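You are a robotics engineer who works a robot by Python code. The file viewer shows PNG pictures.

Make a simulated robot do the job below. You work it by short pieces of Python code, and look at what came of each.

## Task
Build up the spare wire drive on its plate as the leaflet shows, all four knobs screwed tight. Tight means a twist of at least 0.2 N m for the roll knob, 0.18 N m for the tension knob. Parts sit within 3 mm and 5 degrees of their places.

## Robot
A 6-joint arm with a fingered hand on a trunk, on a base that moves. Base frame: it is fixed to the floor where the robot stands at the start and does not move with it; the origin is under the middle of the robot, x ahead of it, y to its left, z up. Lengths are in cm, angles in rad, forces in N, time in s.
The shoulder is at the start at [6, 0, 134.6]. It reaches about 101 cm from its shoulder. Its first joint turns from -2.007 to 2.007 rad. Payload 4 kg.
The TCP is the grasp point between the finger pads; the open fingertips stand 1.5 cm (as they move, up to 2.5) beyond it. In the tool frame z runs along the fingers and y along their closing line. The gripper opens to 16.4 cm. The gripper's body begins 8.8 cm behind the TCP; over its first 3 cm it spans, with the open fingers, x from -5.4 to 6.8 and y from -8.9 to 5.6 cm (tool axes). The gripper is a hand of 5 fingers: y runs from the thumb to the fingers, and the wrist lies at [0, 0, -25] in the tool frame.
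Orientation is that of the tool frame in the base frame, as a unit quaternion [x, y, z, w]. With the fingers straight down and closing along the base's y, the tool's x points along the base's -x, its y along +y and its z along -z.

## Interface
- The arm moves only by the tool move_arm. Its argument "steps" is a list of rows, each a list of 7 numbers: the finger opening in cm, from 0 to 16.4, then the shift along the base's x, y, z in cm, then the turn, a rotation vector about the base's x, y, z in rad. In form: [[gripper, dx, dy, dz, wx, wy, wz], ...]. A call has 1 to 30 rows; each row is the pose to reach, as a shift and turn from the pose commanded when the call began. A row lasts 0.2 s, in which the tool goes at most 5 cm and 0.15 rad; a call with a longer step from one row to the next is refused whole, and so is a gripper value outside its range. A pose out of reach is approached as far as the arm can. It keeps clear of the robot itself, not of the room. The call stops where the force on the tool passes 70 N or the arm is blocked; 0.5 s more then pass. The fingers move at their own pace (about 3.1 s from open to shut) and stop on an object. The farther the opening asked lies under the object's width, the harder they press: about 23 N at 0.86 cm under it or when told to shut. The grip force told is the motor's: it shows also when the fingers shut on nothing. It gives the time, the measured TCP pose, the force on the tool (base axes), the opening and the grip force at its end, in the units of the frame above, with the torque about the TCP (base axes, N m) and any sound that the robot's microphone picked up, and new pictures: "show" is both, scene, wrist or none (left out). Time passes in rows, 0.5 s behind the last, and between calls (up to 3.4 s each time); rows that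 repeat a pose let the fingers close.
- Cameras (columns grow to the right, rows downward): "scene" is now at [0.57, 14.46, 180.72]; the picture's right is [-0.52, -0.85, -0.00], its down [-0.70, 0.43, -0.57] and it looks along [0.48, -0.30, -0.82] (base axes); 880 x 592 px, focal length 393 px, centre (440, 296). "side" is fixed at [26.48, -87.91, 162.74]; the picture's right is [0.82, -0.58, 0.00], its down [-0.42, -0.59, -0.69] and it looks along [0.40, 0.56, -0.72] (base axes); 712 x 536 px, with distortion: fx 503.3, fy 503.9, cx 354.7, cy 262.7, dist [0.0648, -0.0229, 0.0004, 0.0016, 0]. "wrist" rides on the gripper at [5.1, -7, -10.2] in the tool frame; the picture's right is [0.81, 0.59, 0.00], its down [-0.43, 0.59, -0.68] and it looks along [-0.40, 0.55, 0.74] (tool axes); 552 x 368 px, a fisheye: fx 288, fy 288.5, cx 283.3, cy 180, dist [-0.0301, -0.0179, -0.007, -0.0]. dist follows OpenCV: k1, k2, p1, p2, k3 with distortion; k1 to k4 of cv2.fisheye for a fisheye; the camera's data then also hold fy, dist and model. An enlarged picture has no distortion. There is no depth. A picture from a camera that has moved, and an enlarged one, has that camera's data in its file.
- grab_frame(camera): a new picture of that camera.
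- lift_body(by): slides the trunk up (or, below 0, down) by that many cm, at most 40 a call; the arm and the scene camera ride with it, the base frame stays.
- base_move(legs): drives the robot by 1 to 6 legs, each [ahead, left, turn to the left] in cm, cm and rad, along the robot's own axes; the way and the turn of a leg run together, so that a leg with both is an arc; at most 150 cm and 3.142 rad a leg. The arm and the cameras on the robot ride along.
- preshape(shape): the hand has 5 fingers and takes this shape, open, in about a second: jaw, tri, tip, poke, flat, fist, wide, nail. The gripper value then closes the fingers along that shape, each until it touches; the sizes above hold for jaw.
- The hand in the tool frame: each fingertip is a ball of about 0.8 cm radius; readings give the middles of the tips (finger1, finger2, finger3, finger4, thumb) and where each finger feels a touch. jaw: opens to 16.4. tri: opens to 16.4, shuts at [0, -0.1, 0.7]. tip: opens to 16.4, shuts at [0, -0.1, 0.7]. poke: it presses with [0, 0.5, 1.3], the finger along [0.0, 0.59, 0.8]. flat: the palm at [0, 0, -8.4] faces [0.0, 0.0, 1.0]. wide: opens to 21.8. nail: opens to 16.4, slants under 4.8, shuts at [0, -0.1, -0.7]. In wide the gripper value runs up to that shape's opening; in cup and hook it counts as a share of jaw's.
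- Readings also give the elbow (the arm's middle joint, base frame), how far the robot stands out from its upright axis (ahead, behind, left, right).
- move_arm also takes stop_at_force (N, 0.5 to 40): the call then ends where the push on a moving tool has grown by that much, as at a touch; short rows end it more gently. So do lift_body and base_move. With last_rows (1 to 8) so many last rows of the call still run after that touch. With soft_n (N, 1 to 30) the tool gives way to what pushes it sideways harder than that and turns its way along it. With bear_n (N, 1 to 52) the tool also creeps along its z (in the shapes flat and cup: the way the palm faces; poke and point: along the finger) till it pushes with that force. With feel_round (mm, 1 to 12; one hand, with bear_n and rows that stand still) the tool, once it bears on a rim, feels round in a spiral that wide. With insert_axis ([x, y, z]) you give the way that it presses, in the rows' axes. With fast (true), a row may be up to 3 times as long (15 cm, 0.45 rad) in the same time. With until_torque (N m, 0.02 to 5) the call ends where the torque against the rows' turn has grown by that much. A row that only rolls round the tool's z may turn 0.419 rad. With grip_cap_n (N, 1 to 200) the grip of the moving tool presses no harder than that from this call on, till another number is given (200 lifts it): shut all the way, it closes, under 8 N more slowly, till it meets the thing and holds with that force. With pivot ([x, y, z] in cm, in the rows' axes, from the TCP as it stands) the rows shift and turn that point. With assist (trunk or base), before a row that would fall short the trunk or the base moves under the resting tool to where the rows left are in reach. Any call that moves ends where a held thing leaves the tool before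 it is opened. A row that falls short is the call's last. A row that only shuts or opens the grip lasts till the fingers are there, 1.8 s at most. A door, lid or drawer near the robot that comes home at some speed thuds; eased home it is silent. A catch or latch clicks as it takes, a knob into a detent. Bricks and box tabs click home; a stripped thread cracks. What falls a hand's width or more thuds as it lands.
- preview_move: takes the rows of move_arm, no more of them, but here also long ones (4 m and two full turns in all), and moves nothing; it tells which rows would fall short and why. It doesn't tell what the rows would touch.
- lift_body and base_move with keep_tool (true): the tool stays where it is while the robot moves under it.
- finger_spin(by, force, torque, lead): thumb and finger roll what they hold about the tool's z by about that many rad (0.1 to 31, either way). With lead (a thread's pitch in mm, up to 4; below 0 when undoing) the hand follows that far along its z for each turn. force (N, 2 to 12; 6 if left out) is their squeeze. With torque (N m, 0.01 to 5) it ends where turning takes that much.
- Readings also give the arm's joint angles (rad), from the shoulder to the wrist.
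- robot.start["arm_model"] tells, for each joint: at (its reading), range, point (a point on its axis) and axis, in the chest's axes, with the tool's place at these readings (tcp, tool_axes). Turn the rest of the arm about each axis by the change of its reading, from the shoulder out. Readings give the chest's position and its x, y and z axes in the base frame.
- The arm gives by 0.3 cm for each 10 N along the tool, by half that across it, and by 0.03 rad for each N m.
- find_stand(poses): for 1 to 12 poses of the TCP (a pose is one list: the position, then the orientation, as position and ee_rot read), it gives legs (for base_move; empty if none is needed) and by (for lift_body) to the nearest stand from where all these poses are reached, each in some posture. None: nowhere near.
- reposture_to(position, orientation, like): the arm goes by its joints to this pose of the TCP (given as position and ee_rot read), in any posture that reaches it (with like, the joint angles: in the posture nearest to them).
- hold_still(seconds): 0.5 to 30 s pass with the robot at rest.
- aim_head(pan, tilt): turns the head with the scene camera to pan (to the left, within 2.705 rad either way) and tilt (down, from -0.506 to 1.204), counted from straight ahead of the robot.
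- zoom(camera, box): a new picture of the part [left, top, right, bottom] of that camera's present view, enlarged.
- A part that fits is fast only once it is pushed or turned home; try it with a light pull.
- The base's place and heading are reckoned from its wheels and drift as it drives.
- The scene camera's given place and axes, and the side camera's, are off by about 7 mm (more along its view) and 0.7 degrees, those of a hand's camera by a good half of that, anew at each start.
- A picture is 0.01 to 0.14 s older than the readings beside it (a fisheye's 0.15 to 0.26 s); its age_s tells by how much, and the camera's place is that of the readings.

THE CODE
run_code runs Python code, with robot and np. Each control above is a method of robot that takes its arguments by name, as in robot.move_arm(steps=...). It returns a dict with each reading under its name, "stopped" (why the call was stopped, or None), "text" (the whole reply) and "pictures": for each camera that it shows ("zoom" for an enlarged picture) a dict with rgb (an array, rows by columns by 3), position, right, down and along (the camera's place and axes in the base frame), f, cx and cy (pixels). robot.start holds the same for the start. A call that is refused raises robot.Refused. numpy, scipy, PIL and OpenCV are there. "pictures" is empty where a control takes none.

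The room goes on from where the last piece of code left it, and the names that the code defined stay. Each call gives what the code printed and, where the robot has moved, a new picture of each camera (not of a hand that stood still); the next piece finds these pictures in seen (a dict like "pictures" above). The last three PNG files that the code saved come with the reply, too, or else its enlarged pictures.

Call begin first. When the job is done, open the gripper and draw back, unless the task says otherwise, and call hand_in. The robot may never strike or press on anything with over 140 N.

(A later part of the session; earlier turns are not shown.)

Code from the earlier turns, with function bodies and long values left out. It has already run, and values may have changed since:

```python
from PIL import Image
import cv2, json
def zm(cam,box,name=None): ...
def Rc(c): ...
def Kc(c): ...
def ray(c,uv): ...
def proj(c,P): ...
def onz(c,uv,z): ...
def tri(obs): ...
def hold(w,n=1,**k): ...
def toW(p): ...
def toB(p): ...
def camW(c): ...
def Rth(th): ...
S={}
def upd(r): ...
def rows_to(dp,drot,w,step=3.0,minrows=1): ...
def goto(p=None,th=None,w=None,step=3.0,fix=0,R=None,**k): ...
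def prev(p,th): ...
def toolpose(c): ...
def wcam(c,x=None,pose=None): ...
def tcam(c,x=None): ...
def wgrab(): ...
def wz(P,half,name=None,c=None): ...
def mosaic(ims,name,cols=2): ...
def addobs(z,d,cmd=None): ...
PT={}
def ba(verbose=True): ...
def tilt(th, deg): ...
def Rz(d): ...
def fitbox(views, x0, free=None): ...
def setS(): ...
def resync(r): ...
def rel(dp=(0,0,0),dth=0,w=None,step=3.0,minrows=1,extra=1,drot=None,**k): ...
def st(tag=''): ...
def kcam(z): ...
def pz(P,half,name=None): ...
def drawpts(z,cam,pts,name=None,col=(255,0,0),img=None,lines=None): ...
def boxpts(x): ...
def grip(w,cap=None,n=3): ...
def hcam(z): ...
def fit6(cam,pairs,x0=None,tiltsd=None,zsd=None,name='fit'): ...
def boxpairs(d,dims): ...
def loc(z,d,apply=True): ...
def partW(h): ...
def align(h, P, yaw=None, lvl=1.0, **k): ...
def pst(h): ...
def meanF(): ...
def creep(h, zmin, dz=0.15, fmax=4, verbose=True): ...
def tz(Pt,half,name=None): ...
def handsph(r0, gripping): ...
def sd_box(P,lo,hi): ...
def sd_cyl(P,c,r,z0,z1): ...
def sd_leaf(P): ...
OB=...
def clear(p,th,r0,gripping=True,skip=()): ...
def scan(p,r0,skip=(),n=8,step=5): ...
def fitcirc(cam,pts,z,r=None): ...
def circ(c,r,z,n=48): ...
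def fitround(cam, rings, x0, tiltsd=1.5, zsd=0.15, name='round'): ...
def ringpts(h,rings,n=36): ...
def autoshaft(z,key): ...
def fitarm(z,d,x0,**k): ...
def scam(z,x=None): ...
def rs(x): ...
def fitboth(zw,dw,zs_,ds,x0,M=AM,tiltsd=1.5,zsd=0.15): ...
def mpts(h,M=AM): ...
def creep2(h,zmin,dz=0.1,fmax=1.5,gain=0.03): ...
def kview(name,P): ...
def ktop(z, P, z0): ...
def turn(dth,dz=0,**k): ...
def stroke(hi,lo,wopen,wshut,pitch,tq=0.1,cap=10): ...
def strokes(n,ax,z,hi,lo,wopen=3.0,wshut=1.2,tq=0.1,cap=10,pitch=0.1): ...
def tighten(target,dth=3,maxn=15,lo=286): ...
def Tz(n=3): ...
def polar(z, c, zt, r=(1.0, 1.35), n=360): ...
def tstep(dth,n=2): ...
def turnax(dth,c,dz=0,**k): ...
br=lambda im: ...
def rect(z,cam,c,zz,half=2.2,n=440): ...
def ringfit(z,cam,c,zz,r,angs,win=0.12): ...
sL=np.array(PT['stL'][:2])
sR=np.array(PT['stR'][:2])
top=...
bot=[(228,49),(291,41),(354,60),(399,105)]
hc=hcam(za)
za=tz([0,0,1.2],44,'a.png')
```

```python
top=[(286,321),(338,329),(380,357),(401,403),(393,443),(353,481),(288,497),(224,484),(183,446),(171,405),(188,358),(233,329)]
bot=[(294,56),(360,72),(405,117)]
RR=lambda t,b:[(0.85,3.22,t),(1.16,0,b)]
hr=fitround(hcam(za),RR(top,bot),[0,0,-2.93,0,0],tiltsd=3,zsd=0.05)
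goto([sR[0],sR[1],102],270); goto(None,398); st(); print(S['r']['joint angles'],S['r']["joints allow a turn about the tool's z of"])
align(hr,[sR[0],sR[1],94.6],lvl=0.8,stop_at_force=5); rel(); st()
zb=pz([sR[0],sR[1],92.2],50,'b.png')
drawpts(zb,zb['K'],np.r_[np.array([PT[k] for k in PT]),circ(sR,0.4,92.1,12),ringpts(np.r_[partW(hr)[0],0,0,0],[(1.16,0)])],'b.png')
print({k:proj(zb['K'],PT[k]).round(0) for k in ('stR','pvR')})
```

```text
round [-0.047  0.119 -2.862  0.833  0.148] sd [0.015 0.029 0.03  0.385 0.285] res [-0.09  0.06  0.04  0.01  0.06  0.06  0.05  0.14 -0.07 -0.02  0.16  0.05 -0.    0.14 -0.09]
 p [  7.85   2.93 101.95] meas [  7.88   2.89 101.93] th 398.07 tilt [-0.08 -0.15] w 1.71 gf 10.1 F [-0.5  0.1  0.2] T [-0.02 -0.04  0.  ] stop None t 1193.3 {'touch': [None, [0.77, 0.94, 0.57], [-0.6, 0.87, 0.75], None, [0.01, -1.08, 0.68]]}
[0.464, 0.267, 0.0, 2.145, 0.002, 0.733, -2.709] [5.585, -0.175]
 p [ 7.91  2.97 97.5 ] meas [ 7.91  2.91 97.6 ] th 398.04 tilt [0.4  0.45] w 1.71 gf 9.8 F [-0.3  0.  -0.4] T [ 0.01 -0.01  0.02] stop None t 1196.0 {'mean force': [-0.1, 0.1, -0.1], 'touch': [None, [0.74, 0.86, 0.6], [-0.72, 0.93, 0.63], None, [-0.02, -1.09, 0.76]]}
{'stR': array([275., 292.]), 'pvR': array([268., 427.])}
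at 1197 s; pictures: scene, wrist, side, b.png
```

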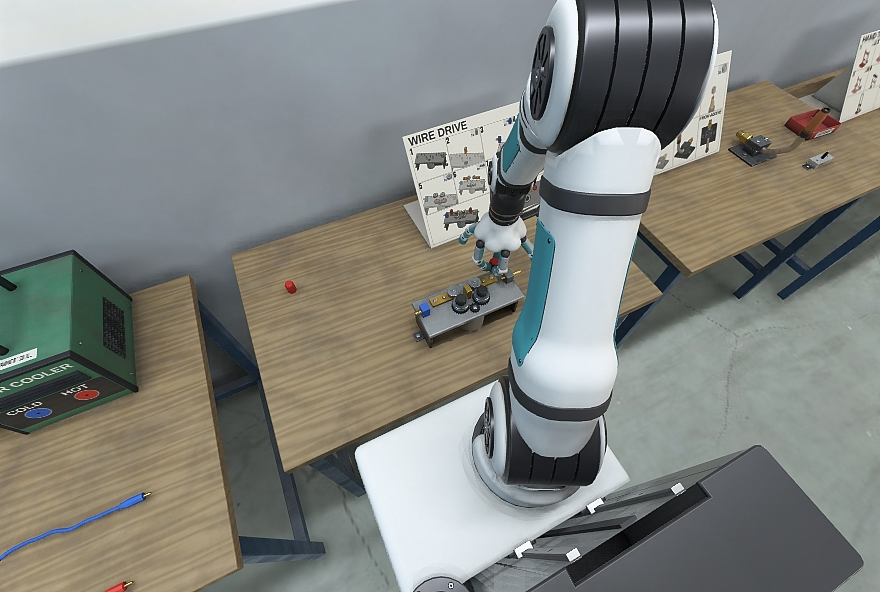

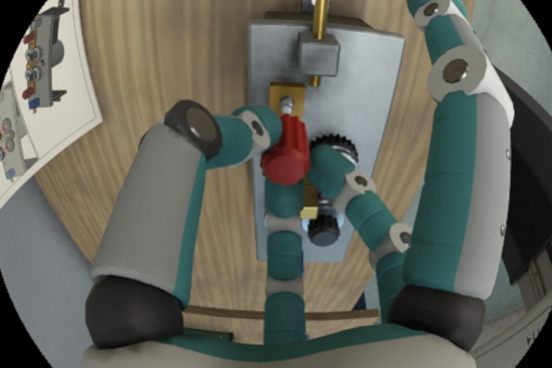

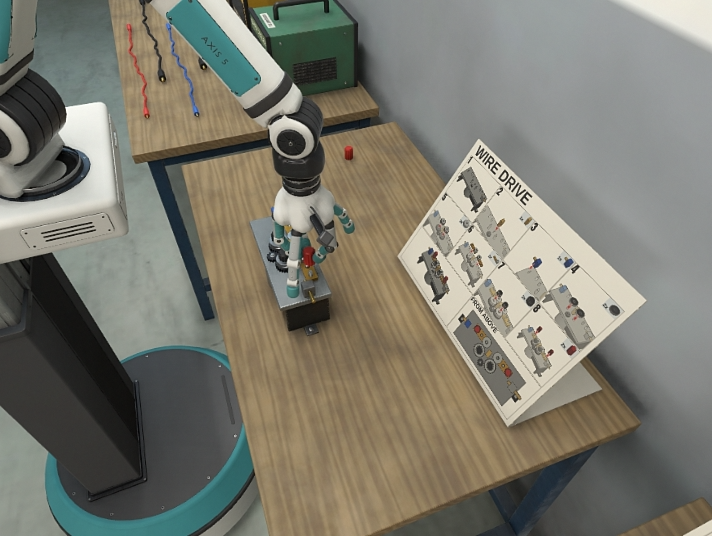

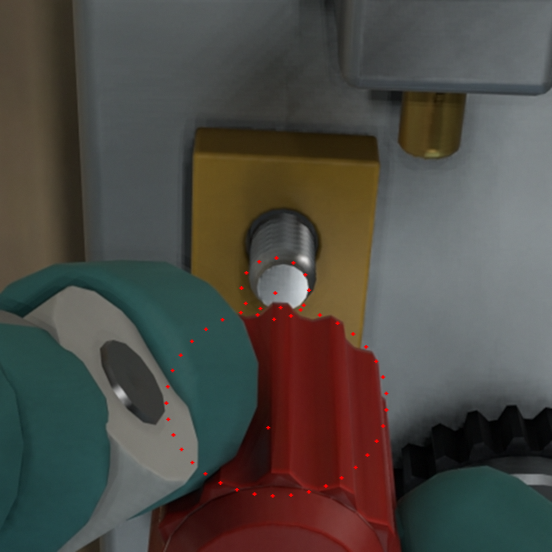

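```python
loc(zb,{'stR':(282,287)})
align(hr,[sR[0],sR[1],92.7],lvl=0.0,stop_at_force=4); turnax(6,sR); rel(); st(); print(partW(hr))
zs=zm('side',[288,243,332,287],'a.png')
pw,Rw=partW(hr)
drawpts(zs,scam(zs),np.r_[[PT['stR'],PT['pvR']],circ(pw,1.16,pw[2]),circ(pw+3.22*Rw[:,2],0.85,pw[2]+3.22,24)],'a.png')
zb=tz([0,0,3.2],55,'b.png')
drawpts(zb,zb['K'],np.r_[circ(sR,0.45,91.0,24),circ(pw,1.16,pw[2])],'b.png');
```

```text
loc dp [-0.057  0.08   0.029] deg [ 0.015  0.011 -0.   ] rms 0.11
 p [ 7.92  3.   95.56] meas [ 8.    3.   95.56] th 404.03 tilt [0.34 0.52] w 1.71 gf 10.0 F [0.1 0.8 0.1] T [ 0.02  0.01 -0.01] stop None t 1199.1 {'mean force': [0.2, -0.2, -0.0], 'touch': [None, [0.74, 0.94, 0.75], [-0.69, 0.87, 0.71], None, [0.02, -1.04, 0.69]]}
(array([ 7.88 ,  2.904, 92.701]), array([[-0.695, -0.719,  0.003],
       [ 0.719, -0.695,  0.003],
       [-0.   ,  0.004,  1.   ]]))
at 1200 s; pictures: scene, wrist, side, a.png, b.png
```

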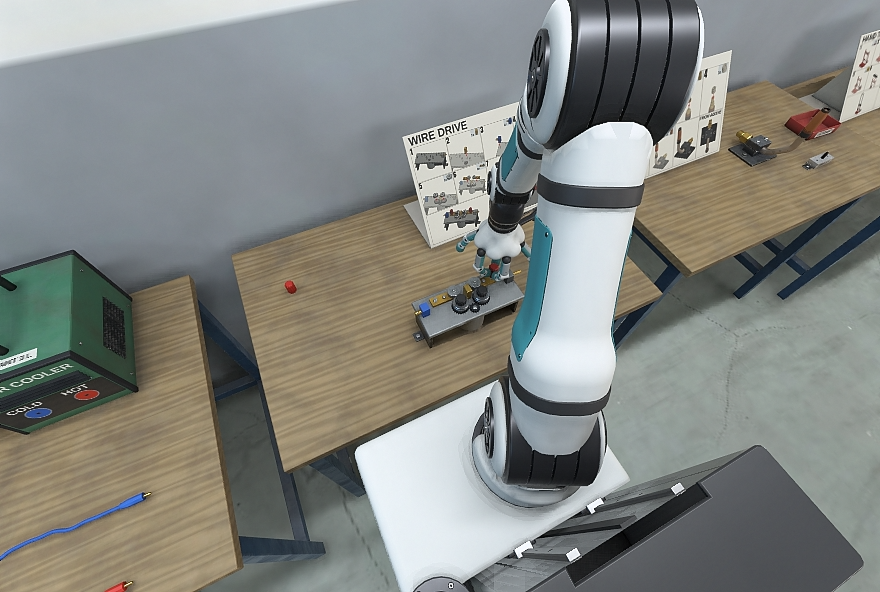

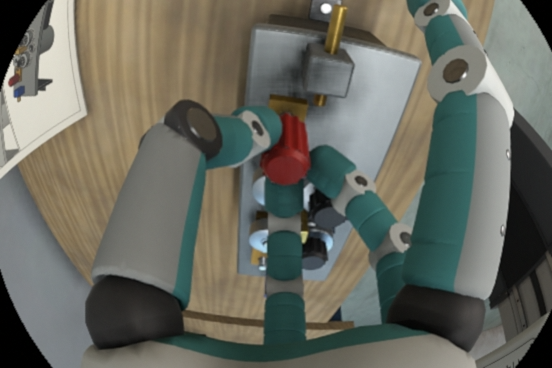

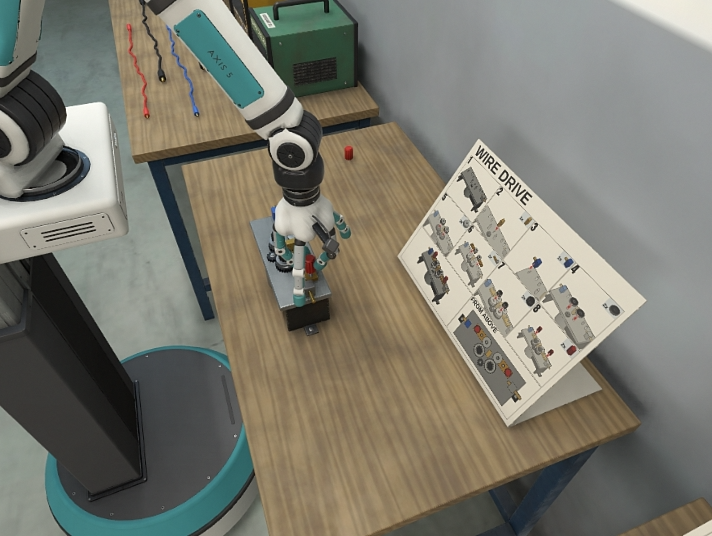

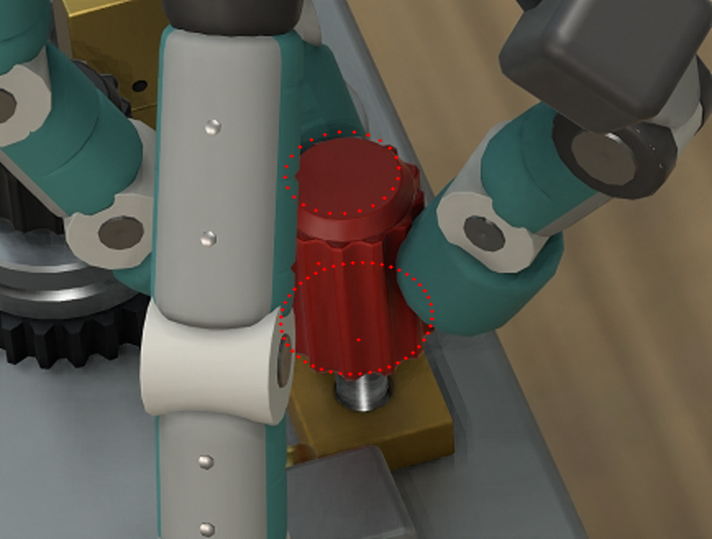

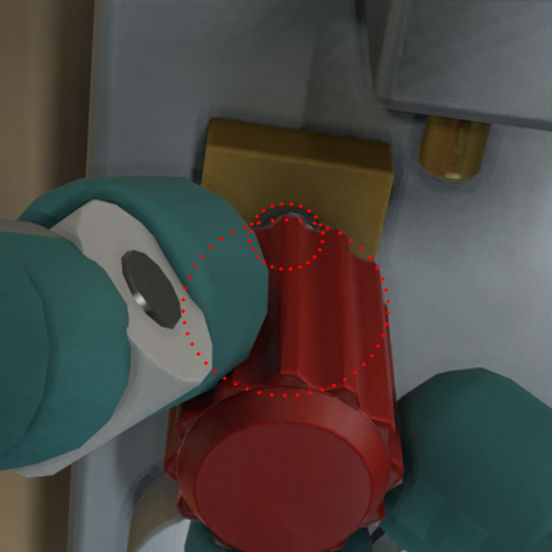

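```python
align(hr,[sR[0],sR[1],92.4],lvl=0.0)
print(creep2(hr,91.4,dz=0.08,fmax=2.6))
zs=zm('side',[288,243,332,287],'a.png')
pw,Rw=partW(hr)
drawpts(zs,scam(zs),np.r_[[PT['stR'],PT['pvR']],circ(sR,1.16,pw[2]),circ(sR,0.85,pw[2]+3.22,24)],'a.png')
zb=tz([0,0,1.2],44,'b.png')
drawpts(zb,hcam(zb),ringpts(hr,[(0.85,3.22),(1.16,0)]),'b.png');
```

```text
part [ 7.88  2.9  92.32] F [-0.6  0.2  0.2] T [-0.01  0.05  0.  ] w 1.7  
part [ 7.88  2.89 92.23] F [-0.3  0.1 -0.2] T [-0.02 -0.01  0.01] w 1.7  
part [ 7.88  2.88 92.15] F [ 0.3  0.2 -0.1] T [0.01 0.   0.  ] w 1.7  
part [ 7.88  2.88 92.07] F [ 0.   0.4 -0. ] T [-0.02 -0.04 -0.03] w 1.7  
part [ 7.88  2.88 91.98] F [-0.9  1.4 -1. ] T [-0.01  0.02  0.02] w 1.7  
part [ 7.85  2.92 91.89] F [-0.2 -1.1 -0.9] T [-0.01  0.02  0.  ] w 1.71  
part [ 7.84  2.89 91.82] F [-0.8 -0.2  1.2] T [ 0.    0.02 -0.01] w 1.68  
part [ 7.82  2.88 91.75] F [ 0.9 -0.   1.8] T [ 0.03 -0.   -0.03] w 1.76  
part [ 7.85  2.88 91.67] F [-0.5  0.3  4.2] T [-0.02  0.01  0.02] w 1.75  
True
at 1212 s; pictures: scene, wrist, side, a.png, b.png
```

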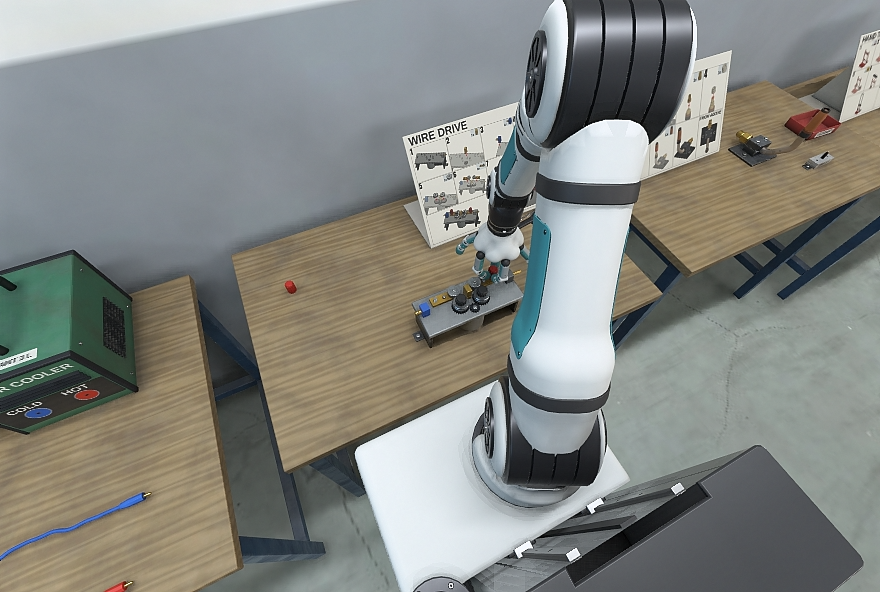

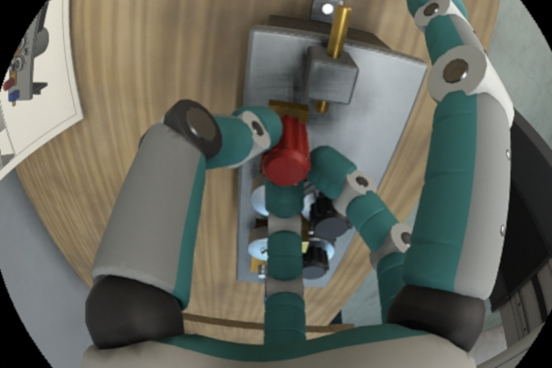

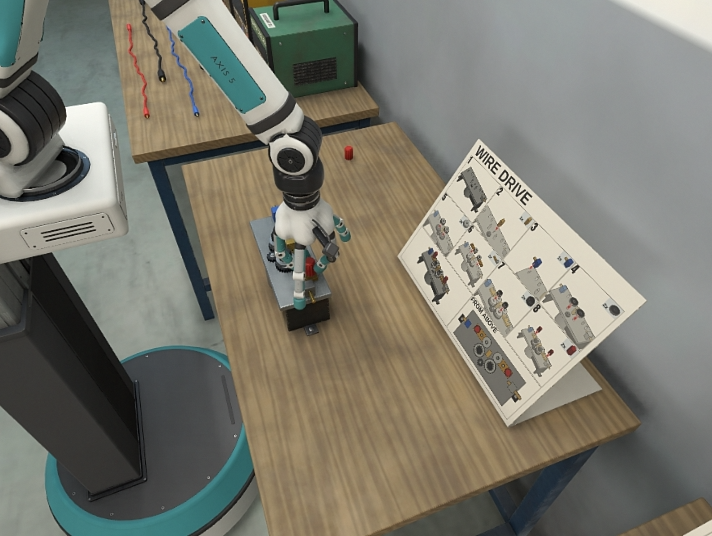

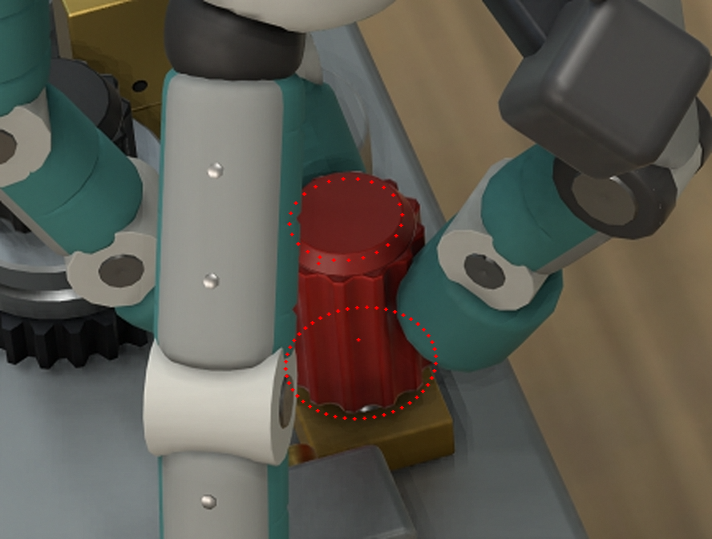

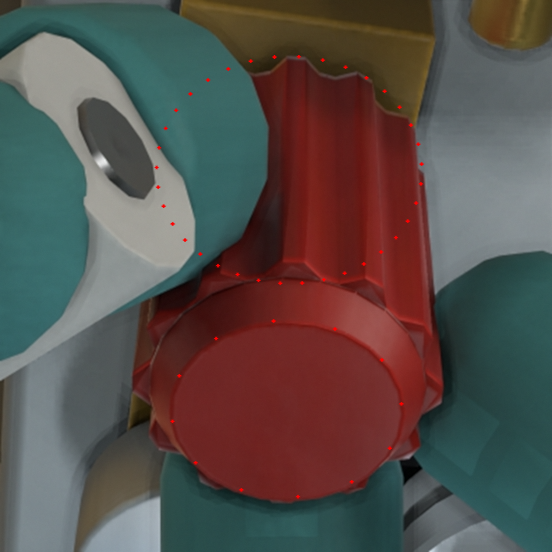

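```python
print([(th,clear([sR[0],sR[1],94.5],th,1.75,True,('stR',))[0]) for th in range(360,410,5)])
c=partW(hr)[0]
for i in range(3):
    r=turnax(-11,c); print('th %.0f'%S['th'],'F',meanF().round(1),'T',S['T'].round(2),'w',S['w'],r.get('heard',''),r['stopped'] or '',[t is not None for t in r['touch']])
    if abs(S['T'][2])>0.12: break
zs1=zm('side',[288,243,332,287],'b.png')
for i in range(6):
    r=rel([0,0,0.07],extra=4); print('pull z %.2f'%S['p'][2],meanF().round(1),S['w'])
    if meanF()[2]<-2: break
zs=zm('side',[288,243,332,287],'a.png')
```

```text
[(360, (0.21, 'out')), (365, (0.28, 'out')), (370, (0.38, 'out')), (375, (0.49, 'out')), (380, (0.62, 'out')), (385, (0.75, 'out')), (390, (0.89, 'out')), (395, (1.03, 'out')), (400, (1.18, 'out')), (405, (1.32, 'out'))]
th 393 F [-0.6  0.9  4.8] T [0.   0.03 0.05] w 1.71   [False, True, True, False, True]
th 382 F [-0.4  1.   4.8] T [-0.03  0.02  0.02] w 1.7   [False, True, True, False, True]
th 371 F [-0.2  1.3  2.9] T [-0.01  0.02  0.04] w 1.71   [False, True, True, False, True]
pull z 94.60 [-0.2  1.1  3.2] 1.71
pull z 94.68 [-0.4  1.2  0.6] 1.7
pull z 94.74 [-1.1  1.8  0.5] 1.7
pull z 94.80 [-1.1  1.2 -0.7] 1.71
pull z 94.87 [-1.9  1.7 -2.8] 1.7
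at 1222 s; pictures: scene, wrist, side, b.png, a.png
```

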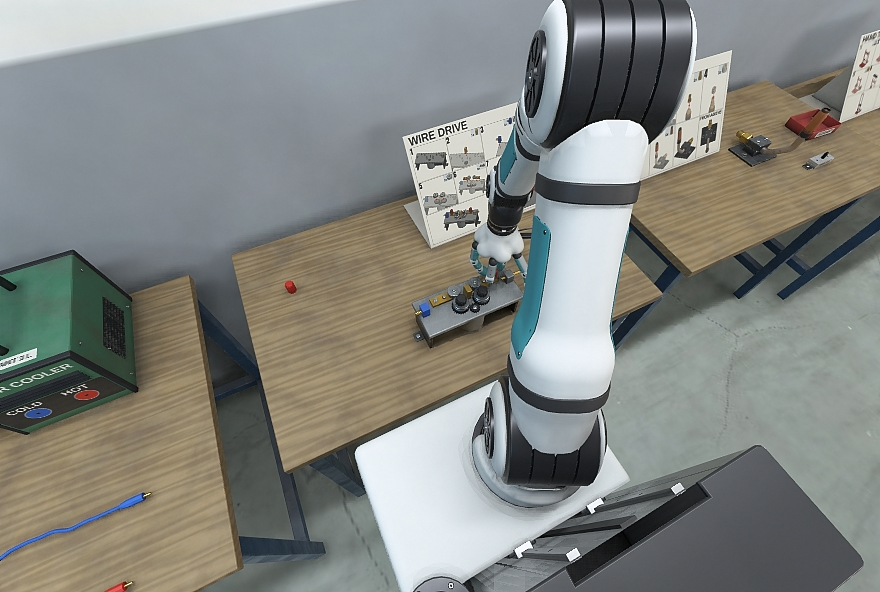

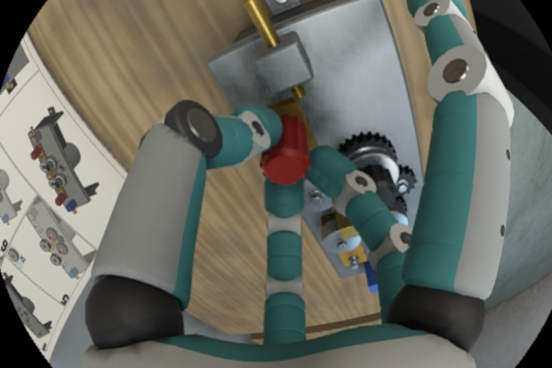

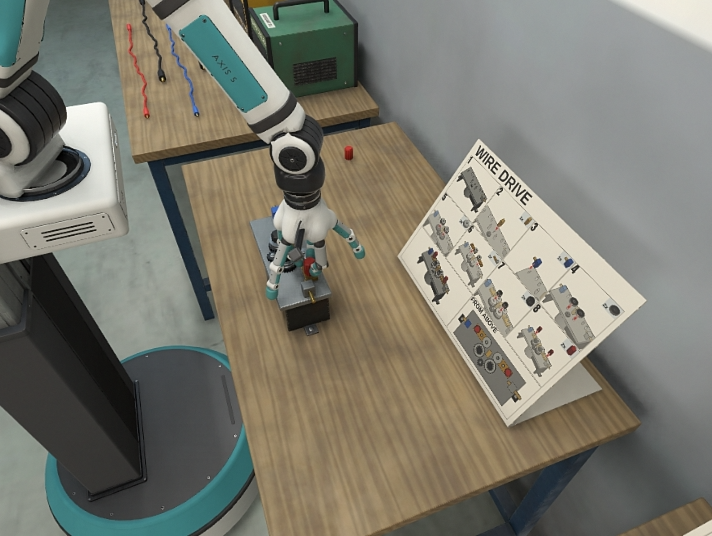

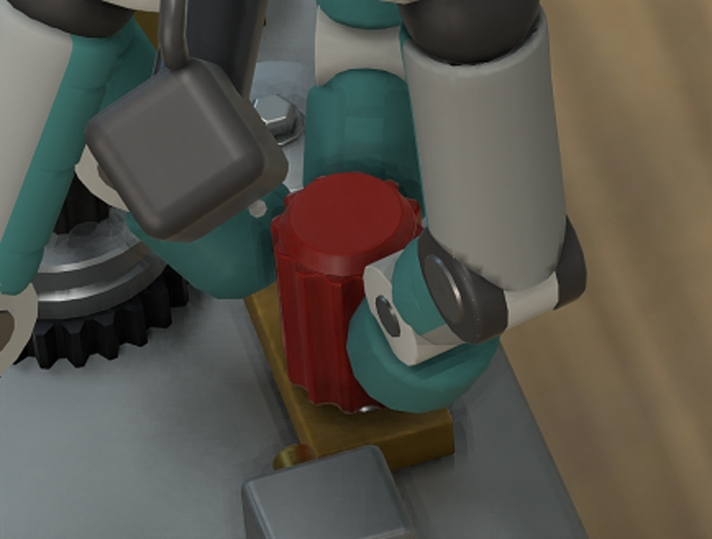

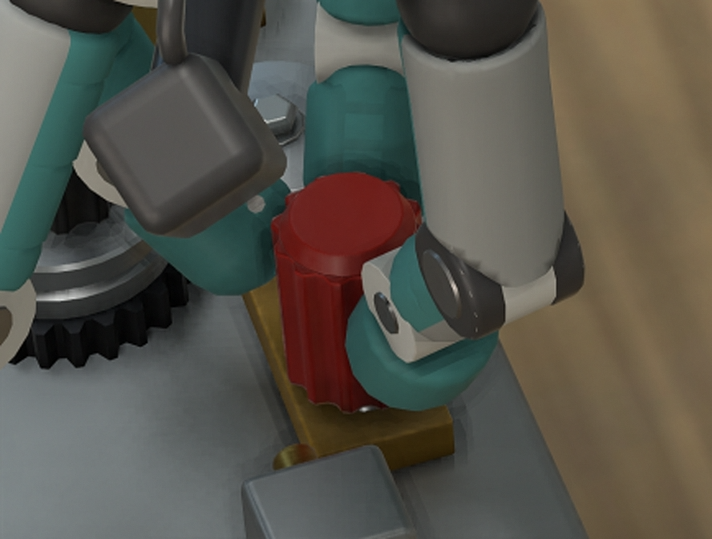

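```python
rel([0,0,-0.12]); grip(2.7,n=3)
OB.pop('redR',None)
def arc(c,z,sk,hi,m=0.35,lim=110):
    f=lambda th:min(clear([c[0],c[1],z],th,2.15,True,sk)[0][0],clear([c[0],c[1],z],th,2.15,False,sk)[0][0],clear([c[0],c[1],z],th,1.7,True,sk)[0][0])
    lo=hi
    while f(lo-2)>=m and hi-lo<lim: lo-=2
    return lo
for zz in(95.1,95.0,94.9,94.8,94.6,94.4,94.3,94.2): print(zz,arc(sR,zz,('stR',),404),arc(sR,zz,('stR',),404,0.25))
goto([sR[0],sR[1],94.95],385,stop_at_force=6); rel(); st()
zr0=zm('side',[288,243,332,287],'a.png')
s=strokes(3,sR,94.92,404,364,wopen=2.7,wshut=1.0,pitch=0.125); print(s)
goto([sR[0],sR[1],94.95],385,stop_at_force=6); rel()
zr1=zm('side',[288,243,332,287],'b.png')
```

```text
95.1 294 294
95.0 294 294
94.9 362 294
94.8 366 360
94.6 372 368
94.4 376 372
94.3 378 374
94.2 378 376
 p [ 7.88  2.91 94.94] meas [ 7.98  2.93 94.85] th 385.01 tilt [-0.01  0.03] w 2.5 gf 0.2 F [ 0.8 -0.2 -0.7] T [ 0.02 -0.01 -0.01] stop None t 1226.0 {'mean force': [0.3, 0.0, -0.4]}
z 94.90 meas [ 7.8   2.95 94.88] turned 40 w 1.69 1.67 gf 7.0 F0 [0.4 0.5 0.3] F1 [ 1.3  0.5 -0. ] Tz 0.02  
z 94.90 meas [ 7.79  2.92 94.89] turned 40 w 2.06 1.93 gf 9.8 F0 [ 0.  -0.2  0.2] F1 [-0.7  1.7  1. ] Tz 0.0  
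z 94.90 meas [ 7.81  2.92 94.88] turned 40 w 1.73 1.74 gf 7.2 F0 [0.  0.8 0.4] F1 [ 1.2  0.6 -0.1] Tz 0.03  
None
at 1246 s; pictures: scene, wrist, side, a.png, b.png
```

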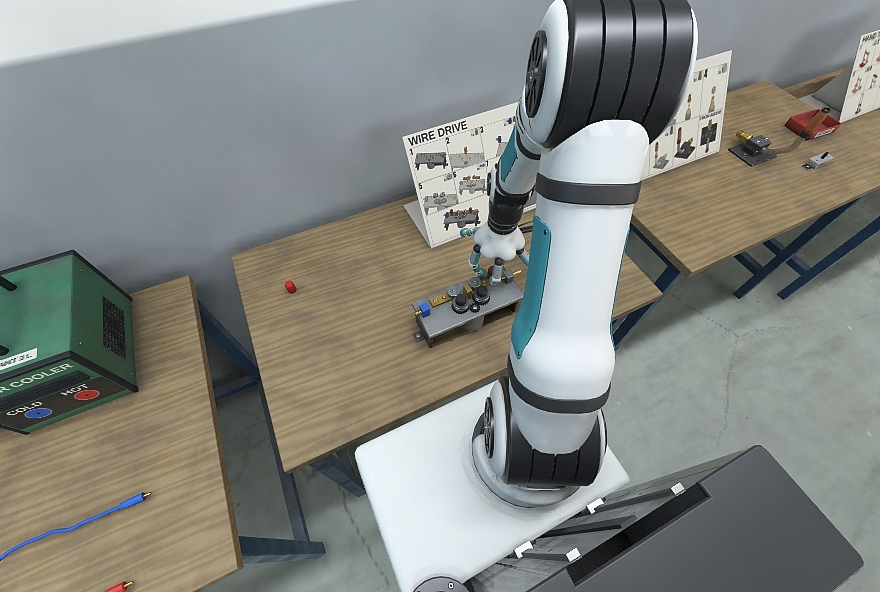

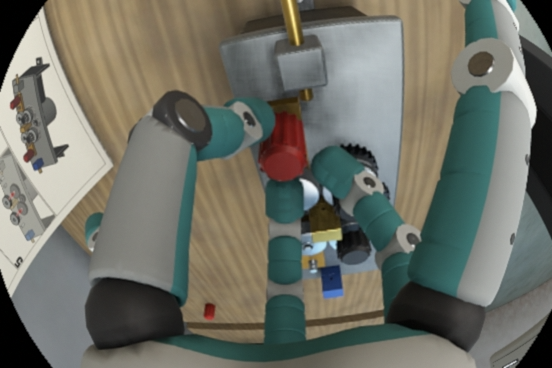

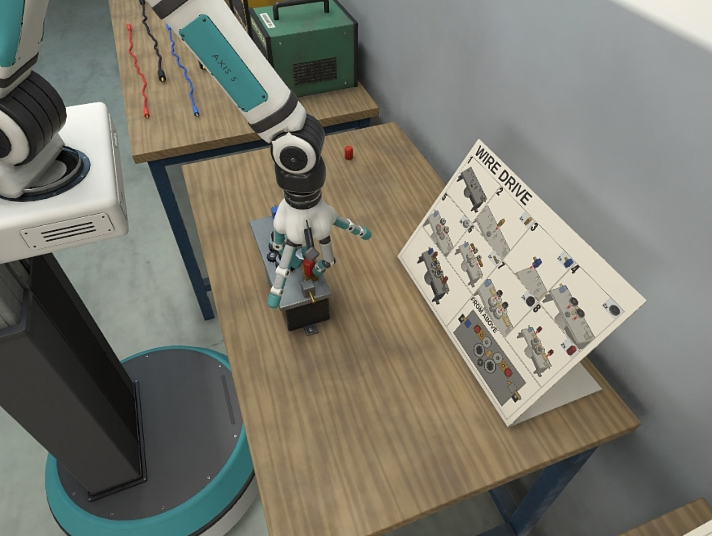

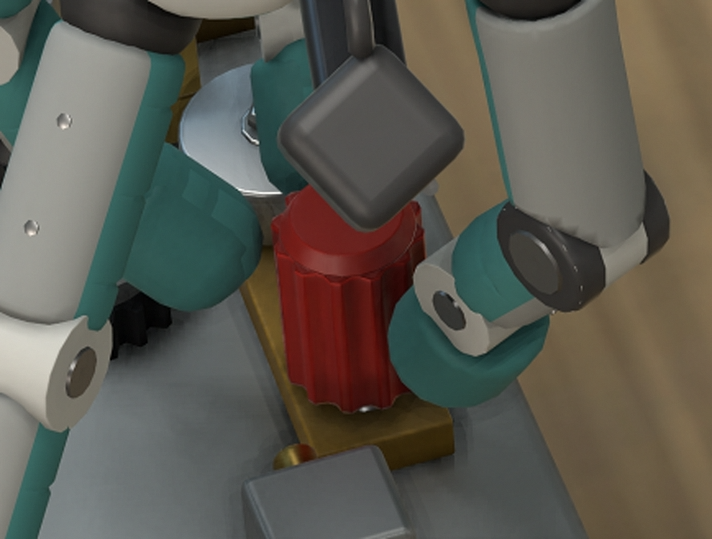

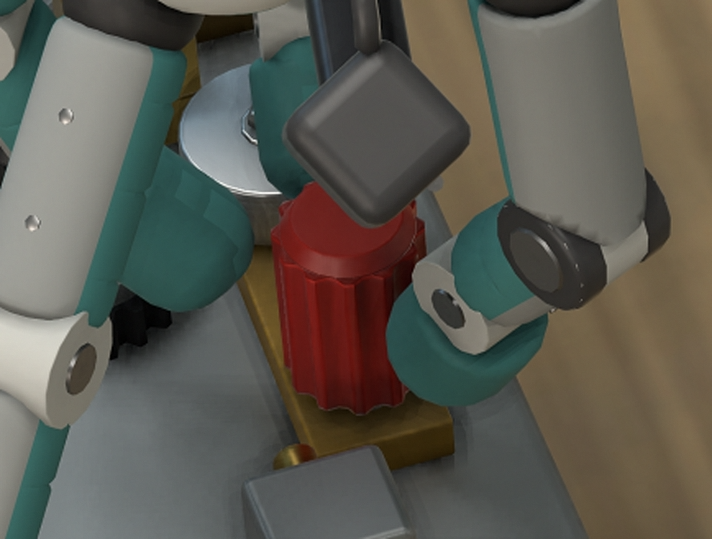

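```python
NT={'R':33+120}
def run(key,c,sk,hi,z0,pitch,upto,zmin,lim=60,tq=0.09):
    while NT[key]<upto:
        z=max(z0-pitch*NT[key]/360,zmin); lo=arc(c,z,sk,hi,0.35,lim)
        t=strokes(1,c,z,hi,lo,wopen=2.7,wshut=1.0,pitch=pitch,tq=tq)
        NT[key]+=hi-(S['th'] if t else lo)
        if t: return t
s=run('R',sR,('stR',),404,94.97,0.125,800,94.25,lim=40); print(s,NT)
if not s: goto([sR[0],sR[1],None],385,stop_at_force=6); rel()
zr2=zm('side',[288,243,332,287],'b.png')
```

```text
z 94.92 meas [ 7.93  2.86 94.98] turned 40 w 1.71 1.68 gf 7.2 F0 [ 0.   0.4 -0.1] F1 [-0.7  1.1 -0. ] Tz 0.03  
z 94.93 meas [ 7.96  2.97 94.94] turned 40 w 2.02 2.02 gf 10.4 F0 [-0.1  0.3  0.2] F1 [-0.7  1.3  0. ] Tz 0.02  
z 94.86 meas [ 7.94  2.82 94.87] turned 40 w 1.96 1.85 gf 8.2 F0 [-0.   0.3  0.1] F1 [-0.9  1.1  0.2] Tz 0.0  
z 94.86 meas [ 7.94  2.83 94.84] turned 40 w 1.88 1.93 gf 9.8 F0 [0.6 1.3 0.1] F1 [-0.5  1.8 -0.1] Tz 0.02  
z 94.85 meas [ 7.81  3.04 94.81] turned 40 w 1.85 1.8 gf 7.4 F0 [0.7 0.4 0.1] F1 [ 1.2  0.9 -0.1] Tz 0.02  
z 94.84 meas [ 7.92  2.99 94.85] turned 40 w 1.88 1.79 gf 7.2 F0 [0.8 0.7 0.1] F1 [1.3 0.9 0.3] Tz 0.01  
z 94.79 meas [ 7.86  2.79 94.7 ] turned 40 w 1.82 1.76 gf 10.0 F0 [ 0.9  1.2 -0.1] F1 [ 0.5  2.1 -0.4] Tz 0.01  
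z 94.86 meas [ 7.86  2.95 94.96] turned 38 w 1.9 1.9 gf 10.5 F0 [0.5 1.2 0.1] F1 [ 1.5  0.  -0. ] Tz 0.03  
z 94.83 meas [ 7.87  2.93 94.9 ] turned 38 w 1.9 1.87 gf 10.0 F0 [0.4 0.7 0.1] F1 [-0.1  1.  -0.2] Tz 0.05  
z 94.78 meas [ 7.92  2.83 94.79] turned 38 w 1.75 1.79 gf 7.1 F0 [0.7 0.3 0.2] F1 [-0.5  1.2 -0. ] Tz -0.03  
z 94.76 meas [ 7.96  2.83 94.7 ] turned 36 w 1.94 1.78 gf 10.1 F0 [0.5 0.6 0.1] F1 [-0.6  1.4  0.2] Tz 0.03  
z 94.74 meas [ 7.92  2.97 94.71] turned 36 w 2.03 1.95 gf 10.2 F0 [-0.4  0.4  0.2] F1 [-1.   2.3 -0.2] Tz 0.02  
z 94.72 meas [ 7.89  2.85 94.75] turned 36 w 1.94 1.94 gf 9.9 F0 [0.9 0.3 0.7] F1 [2.4 1.7 0.2] Tz 0.01  
z 94.72 meas [ 7.88  2.84 94.67] turned 36 w 1.98 1.98 gf 10.2 F0 [-0.2  0.6  0.2] F1 [ 0.7  1.3 -0. ] Tz 0.0  
z 94.71 meas [ 7.91  2.83 94.68] turned 36 w 1.98 1.97 gf 6.9 F0 [0.4 0.7 0.5] F1 [0.7 1.2 0.1] Tz 0.04  
z 94.73 meas [ 7.88  2.98 94.75] turned 34 w 1.93 1.9 gf 10.2 F0 [0.4 1.2 0.2] F1 [0.8 2.6 0. ] Tz 0.05  
z 94.69 meas [ 7.98  2.89 94.62] turned 34 w 1.8 1.9 gf 8.5 F0 [ 0.6 -0.2 -0. ] F1 [ 1.6 -0.6  0.1] Tz -0.01  
z 94.67 meas [ 7.97  2.91 94.63] turned 34 w 1.79 1.73 gf 10.6 F0 [1.  0.4 0.2] F1 [ 2.   0.7 -0.2] Tz 0.03  
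None {'R': 829}
at 1366 s; pictures: scene, wrist, side, b.png
```

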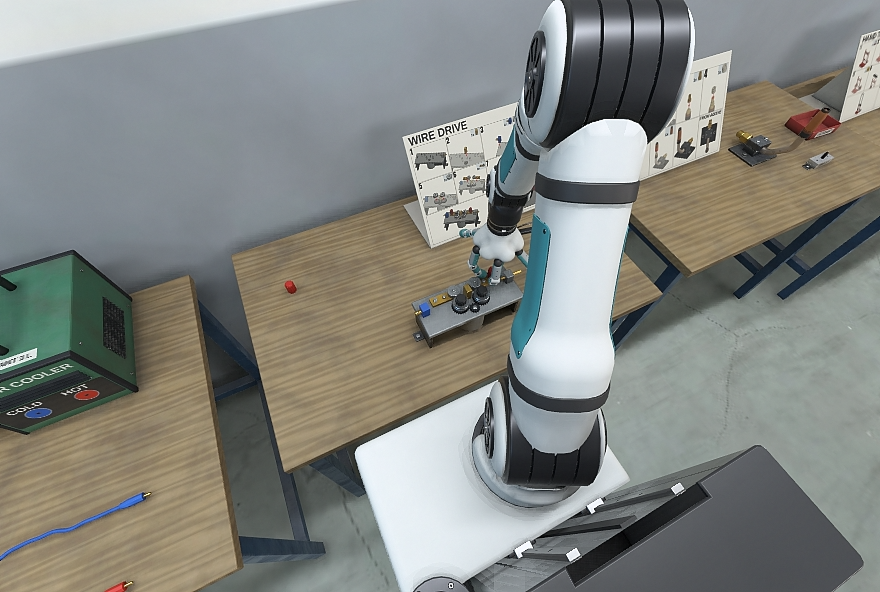

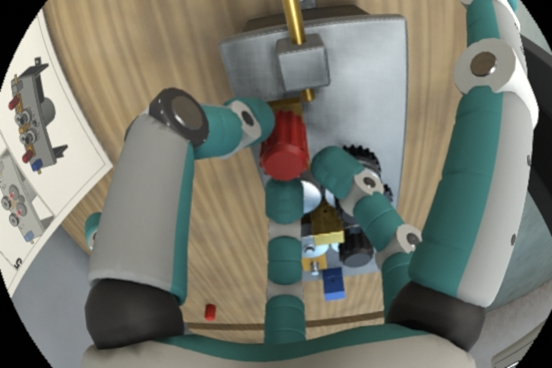

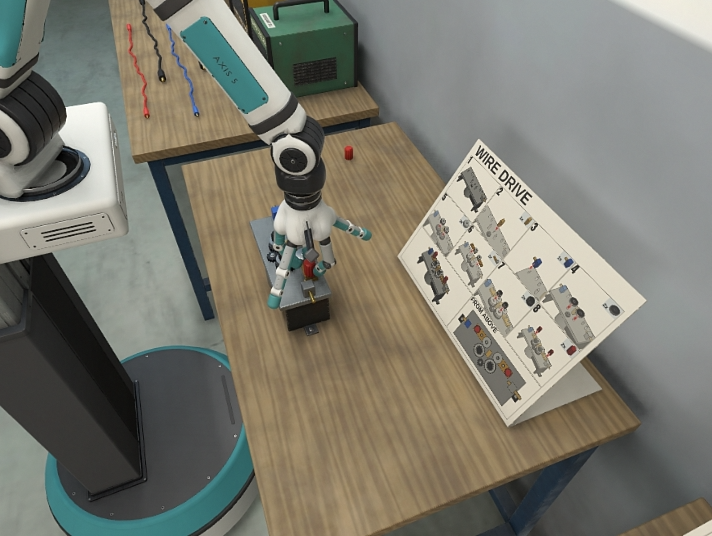

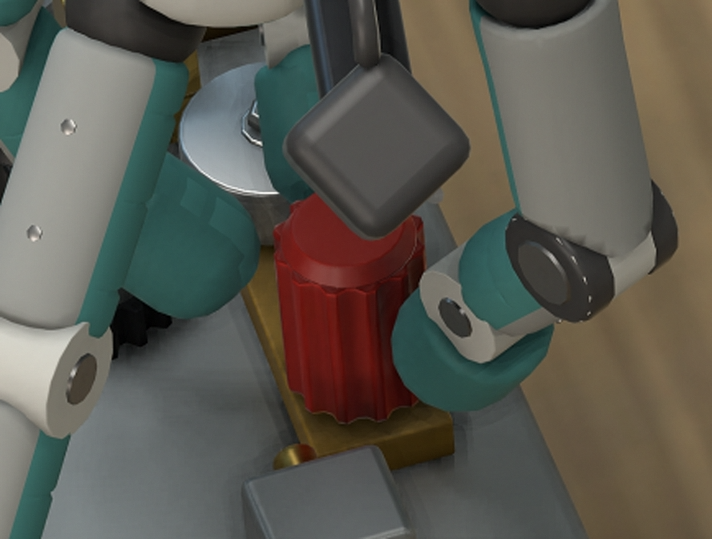

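```python
s=run('R',sR,('stR',),404,94.97,0.11,1700,94.25,lim=40); print(s,NT)
if not s: goto([sR[0],sR[1],None],385,stop_at_force=6); rel()
zr3=zm('side',[288,243,332,287],'b.png')
```

```text
z 94.71 meas [ 7.88  3.02 94.74] turned 34 w 2.08 2.03 gf 9.8 F0 [ 0.2 -0.4  0.3] F1 [ 1.2  0.2 -0.5] Tz -0.01  
z 94.72 meas [ 7.8   3.02 94.8 ] turned 34 w 1.74 1.76 gf 6.5 F0 [-0.1 -0.3  0.6] F1 [-0.2  0.6  0.1] Tz 0.02  
z 94.71 meas [ 7.94  2.8  94.78] turned 34 w 1.95 1.88 gf 9.9 F0 [ 0.4 -0.2  0.4] F1 [-1.5  1.7 -0.2] Tz 0.03  
z 94.66 meas [ 7.83  2.9  94.71] turned 34 w 1.91 2.02 gf 9.9 F0 [0.6 0.4 0.1] F1 [1.8 1.9 0.5] Tz 0.02  
z 94.67 meas [ 7.94  2.9  94.57] turned 34 w 1.88 1.92 gf 10.4 F0 [0.7 0.8 0.1] F1 [0.7 2.8 0.2] Tz 0.03  
z 94.65 meas [ 7.96  2.93 94.6 ] turned 34 w 1.99 1.9 gf 9.8 F0 [0.5 0.5 0.1] F1 [ 1.   2.8 -0.1] Tz 0.02  
z 94.67 meas [ 7.92  2.96 94.51] turned 34 w 1.88 1.88 gf 10.3 F0 [0.3 0.6 0.3] F1 [ 1.2  3.  -0.3] Tz 0.0  
z 94.64 meas [ 7.92  2.74 94.65] turned 32 w 1.88 1.92 gf 6.5 F0 [ 0.3 -0.5  0.3] F1 [-0.8  0.9  0.1] Tz 0.0  
z 94.61 meas [ 7.73  2.88 94.51] turned 32 w 1.74 1.78 gf 6.6 F0 [ 0.2 -0.5  0.2] F1 [-0.1  0.6  0.7] Tz 0.01  
z 94.61 meas [ 7.85  2.95 94.57] turned 32 w 1.71 1.69 gf 9.8 F0 [0.9 0.6 0.1] F1 [ 1.2 -0.1  0. ] Tz 0.0  
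z 94.60 meas [ 7.91  2.93 94.57] turned 32 w 1.66 1.64 gf 10.1 F0 [0.2 0.3 0.2] F1 [ 0.9  1.1 -0.3] Tz 0.0  
z 94.57 meas [ 7.87  2.9  94.5 ] turned 32 w 1.76 1.79 gf 10.0 F0 [-0.   0.2  0.1] F1 [-0.6  1.5 -0. ] Tz 0.03  
z 94.59 meas [ 7.79  2.95 94.57] turned 32 w 1.76 1.84 gf 10.2 F0 [ 0.6 -0.4  0.2] F1 [ 2.6 -0.6 -0.2] Tz 0.01  
z 94.58 meas [ 7.87  3.08 94.58] turned 32 w 1.72 1.71 gf 10.2 F0 [0.5 0.5 0. ] F1 [1.5 1.5 0.2] Tz 0.02  
z 94.58 meas [ 7.9   2.98 94.59] turned 32 w 1.82 1.88 gf 6.8 F0 [0.1 0.7 0.4] F1 [ 1.2  0.9 -0. ] Tz 0.03  
z 94.56 meas [ 7.86  2.96 94.54] turned 32 w 1.69 1.84 gf 7.1 F0 [ 0.5 -0.2  0.1] F1 [ 1.4  1.  -0.3] Tz 0.02  
z 94.53 meas [ 7.84  2.89 94.43] turned 30 w 1.8 1.8 gf 7.0 F0 [ 0.6 -0.1  0.1] F1 [-0.1  0.3 -0.4] Tz 0.04  
z 94.51 meas [ 7.85  2.91 94.44] turned 30 w 1.7 1.7 gf 9.5 F0 [ 0.9  1.1 -0. ] F1 [-0.8  2.7 -0. ] Tz 0.03  
z 94.50 meas [ 7.83  2.89 94.4 ] turned 30 w 1.77 1.78 gf 9.6 F0 [-0.2  0.6  0.3] F1 [ 0.7  1.2 -0.2] Tz -0.01  
z 94.52 meas [ 7.8   2.93 94.58] turned 30 w 1.81 1.82 gf 9.7 F0 [0.3 0.5 0.4] F1 [ 1.2  0.6 -0. ] Tz 0.02  
z 94.52 meas [ 7.8   3.01 94.55] turned 30 w 1.84 1.86 gf 10.0 F0 [0.6 0.1 0.1] F1 [ 1.2 -0.1 -0.2] Tz 0.05  
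z 94.51 meas [ 7.93  2.89 94.53] turned 30 w 1.81 1.86 gf 10.6 F0 [ 0.6 -0.2  0.2] F1 [ 0.8 -0.  -0. ] Tz 0.02  
z 94.50 meas [ 7.91  2.88 94.49] turned 30 w 1.94 1.97 gf 10.1 F0 [-0.4 -0.1  0.2] F1 [ 0.1  1.2 -0.2] Tz 0.05  
z 94.49 meas [ 7.87  2.95 94.48] turned 30 w 1.97 1.95 gf 10.1 F0 [-0.3 -0.5  0.1] F1 [-1.4  1.5 -0.6] Tz 0.11  
z 94.45 meas [ 7.82  2.95 94.45] turned 25 w 1.92 1.92 gf 9.9 F0 [-0.1  0.7  0.2] F1 [ 0.6  0.9 -0.3] Tz 0.1  stopped in row 5: the torque grew by the amount asked; the commanded pose is now the measured one
stopped in row 5: the torque grew by the amount asked; the commanded pose is now the measured one {'R': np.float64(1620.4624580784127)}
at 1526 s; pictures: scene, wrist, side, b.png
```

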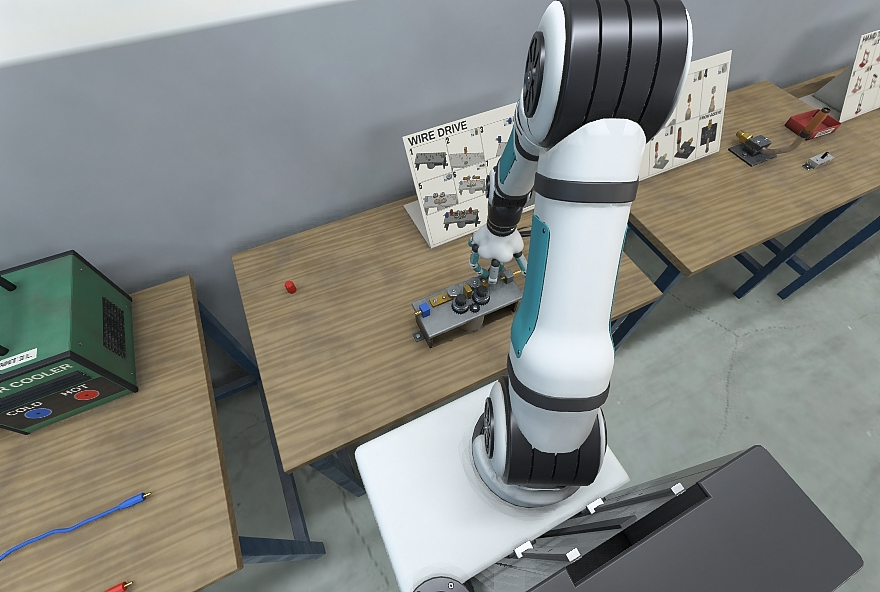

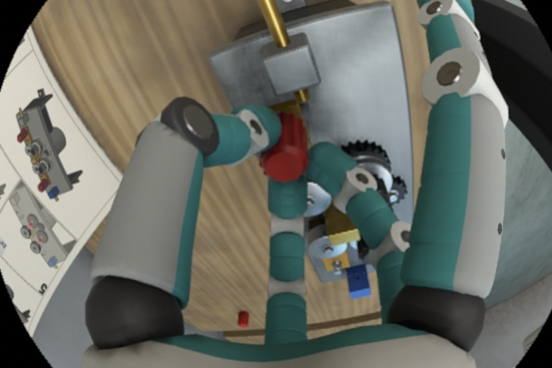

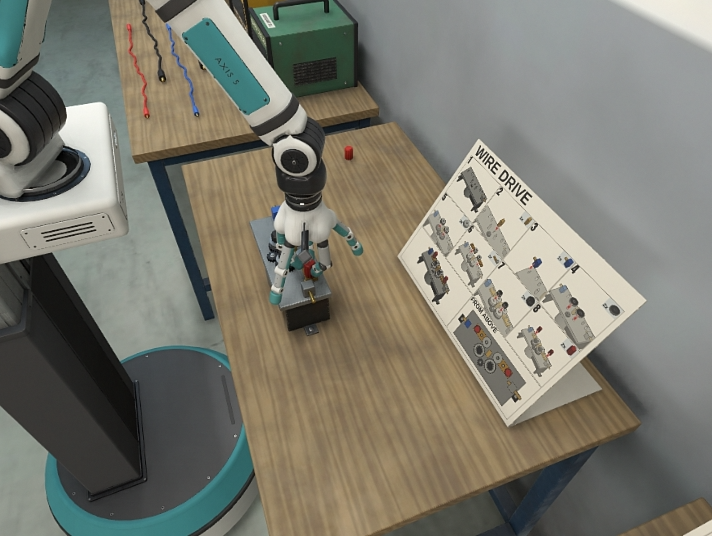

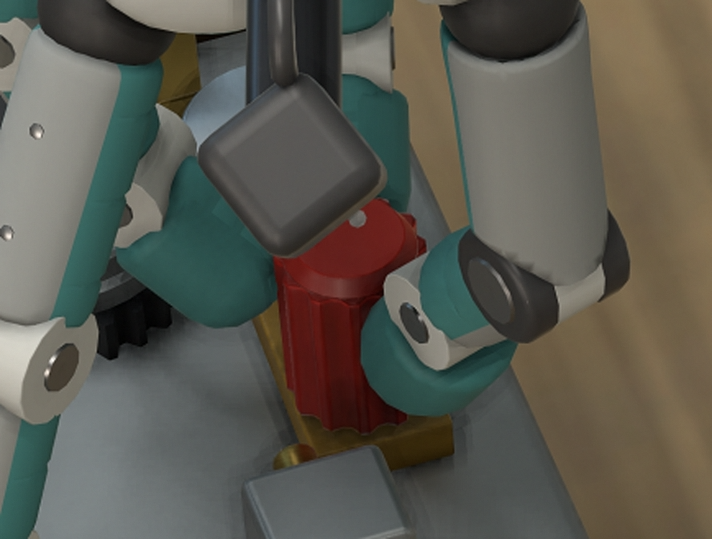

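```python
grip(2.7,n=3); goto([sR[0],sR[1],94.4],385,stop_at_force=6); rel()
zr4=zm('side',[288,243,332,287])
goto([sR[0],sR[1],94.35],404,stop_at_force=6)
grip(0.7,cap=20,n=4); st()
def tight(target,lo,n=12,d=3,half=36,gain=1.8):
    ims=[]
    for i in range(n):
        if S['th']-d<lo: print('arc end'); break
        t,bad=tstep(d,n=1)
        ims.append(cv2.resize((np.clip(tz([0,0,1.0],half)['rgb']*gain,0,255)).astype(np.uint8),(280,280)))
        if bad or t>target: break
    while len(ims)%5: ims.append(ims[0]*0)
    Image.fromarray(np.vstack([np.hstack(ims[i:i+5]) for i in range(0,len(ims),5)])).save('a.png')
tight(0.28,375)
```

```text
p [ 7.88  2.93 94.34] meas [ 7.79  2.92 94.22] th 403.90 tilt [ 0.07 -0.05] w 1.84 gf 19.9 F [-0.7  1.6 -0.5] T [0.03 0.01 0.04] stop None t 1532.1 {'mean force': [0.0, 0.5, -0.0], 'touch': [None, [0.73, 0.86, 0.62], [-0.62, 0.95, 0.62], None, [0.13, -1.06, 0.59]]}
th 400.9 Tz [0.09 0.07] F [-1.2  1.3  0. ] w 1.84 gf 20.1 -xx-x [] 
th 397.9 Tz [0.08 0.07] F [-1.7  3.   0.1] w 1.85 gf 20.0 -xx-x [] 
th 394.9 Tz [0.16 0.13] F [-1.3  2.6  0.2] w 1.83 gf 20.1 -xx-x [] 
th 391.9 Tz [0.15 0.16] F [-0.8  3.4 -0.1] w 1.83 gf 20.1 -xx-x [] 
th 388.9 Tz [0.2  0.15] F [-1.1  2.6 -0.1] w 1.83 gf 19.5 -xx-x [] 
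th 385.9 Tz [0.15 0.17] F [-1.4  2.1  0.1] w 1.86 gf 20.2 -xx-x [] 
th 382.9 Tz [0.18 0.18] F [-0.7  4.  -0.1] w 1.86 gf 19.8 -xx-x [] 
th 379.9 Tz [0.21 0.22] F [-0.8  4.1 -0.2] w 1.85 gf 20.0 -xx-x [] 
th 376.9 Tz [0.2  0.21] F [-0.4  4.3 -0. ] w 1.85 gf 19.9 -xx-x [] 
arc end
at 1550 s; pictures: scene, wrist, side, a.png
```

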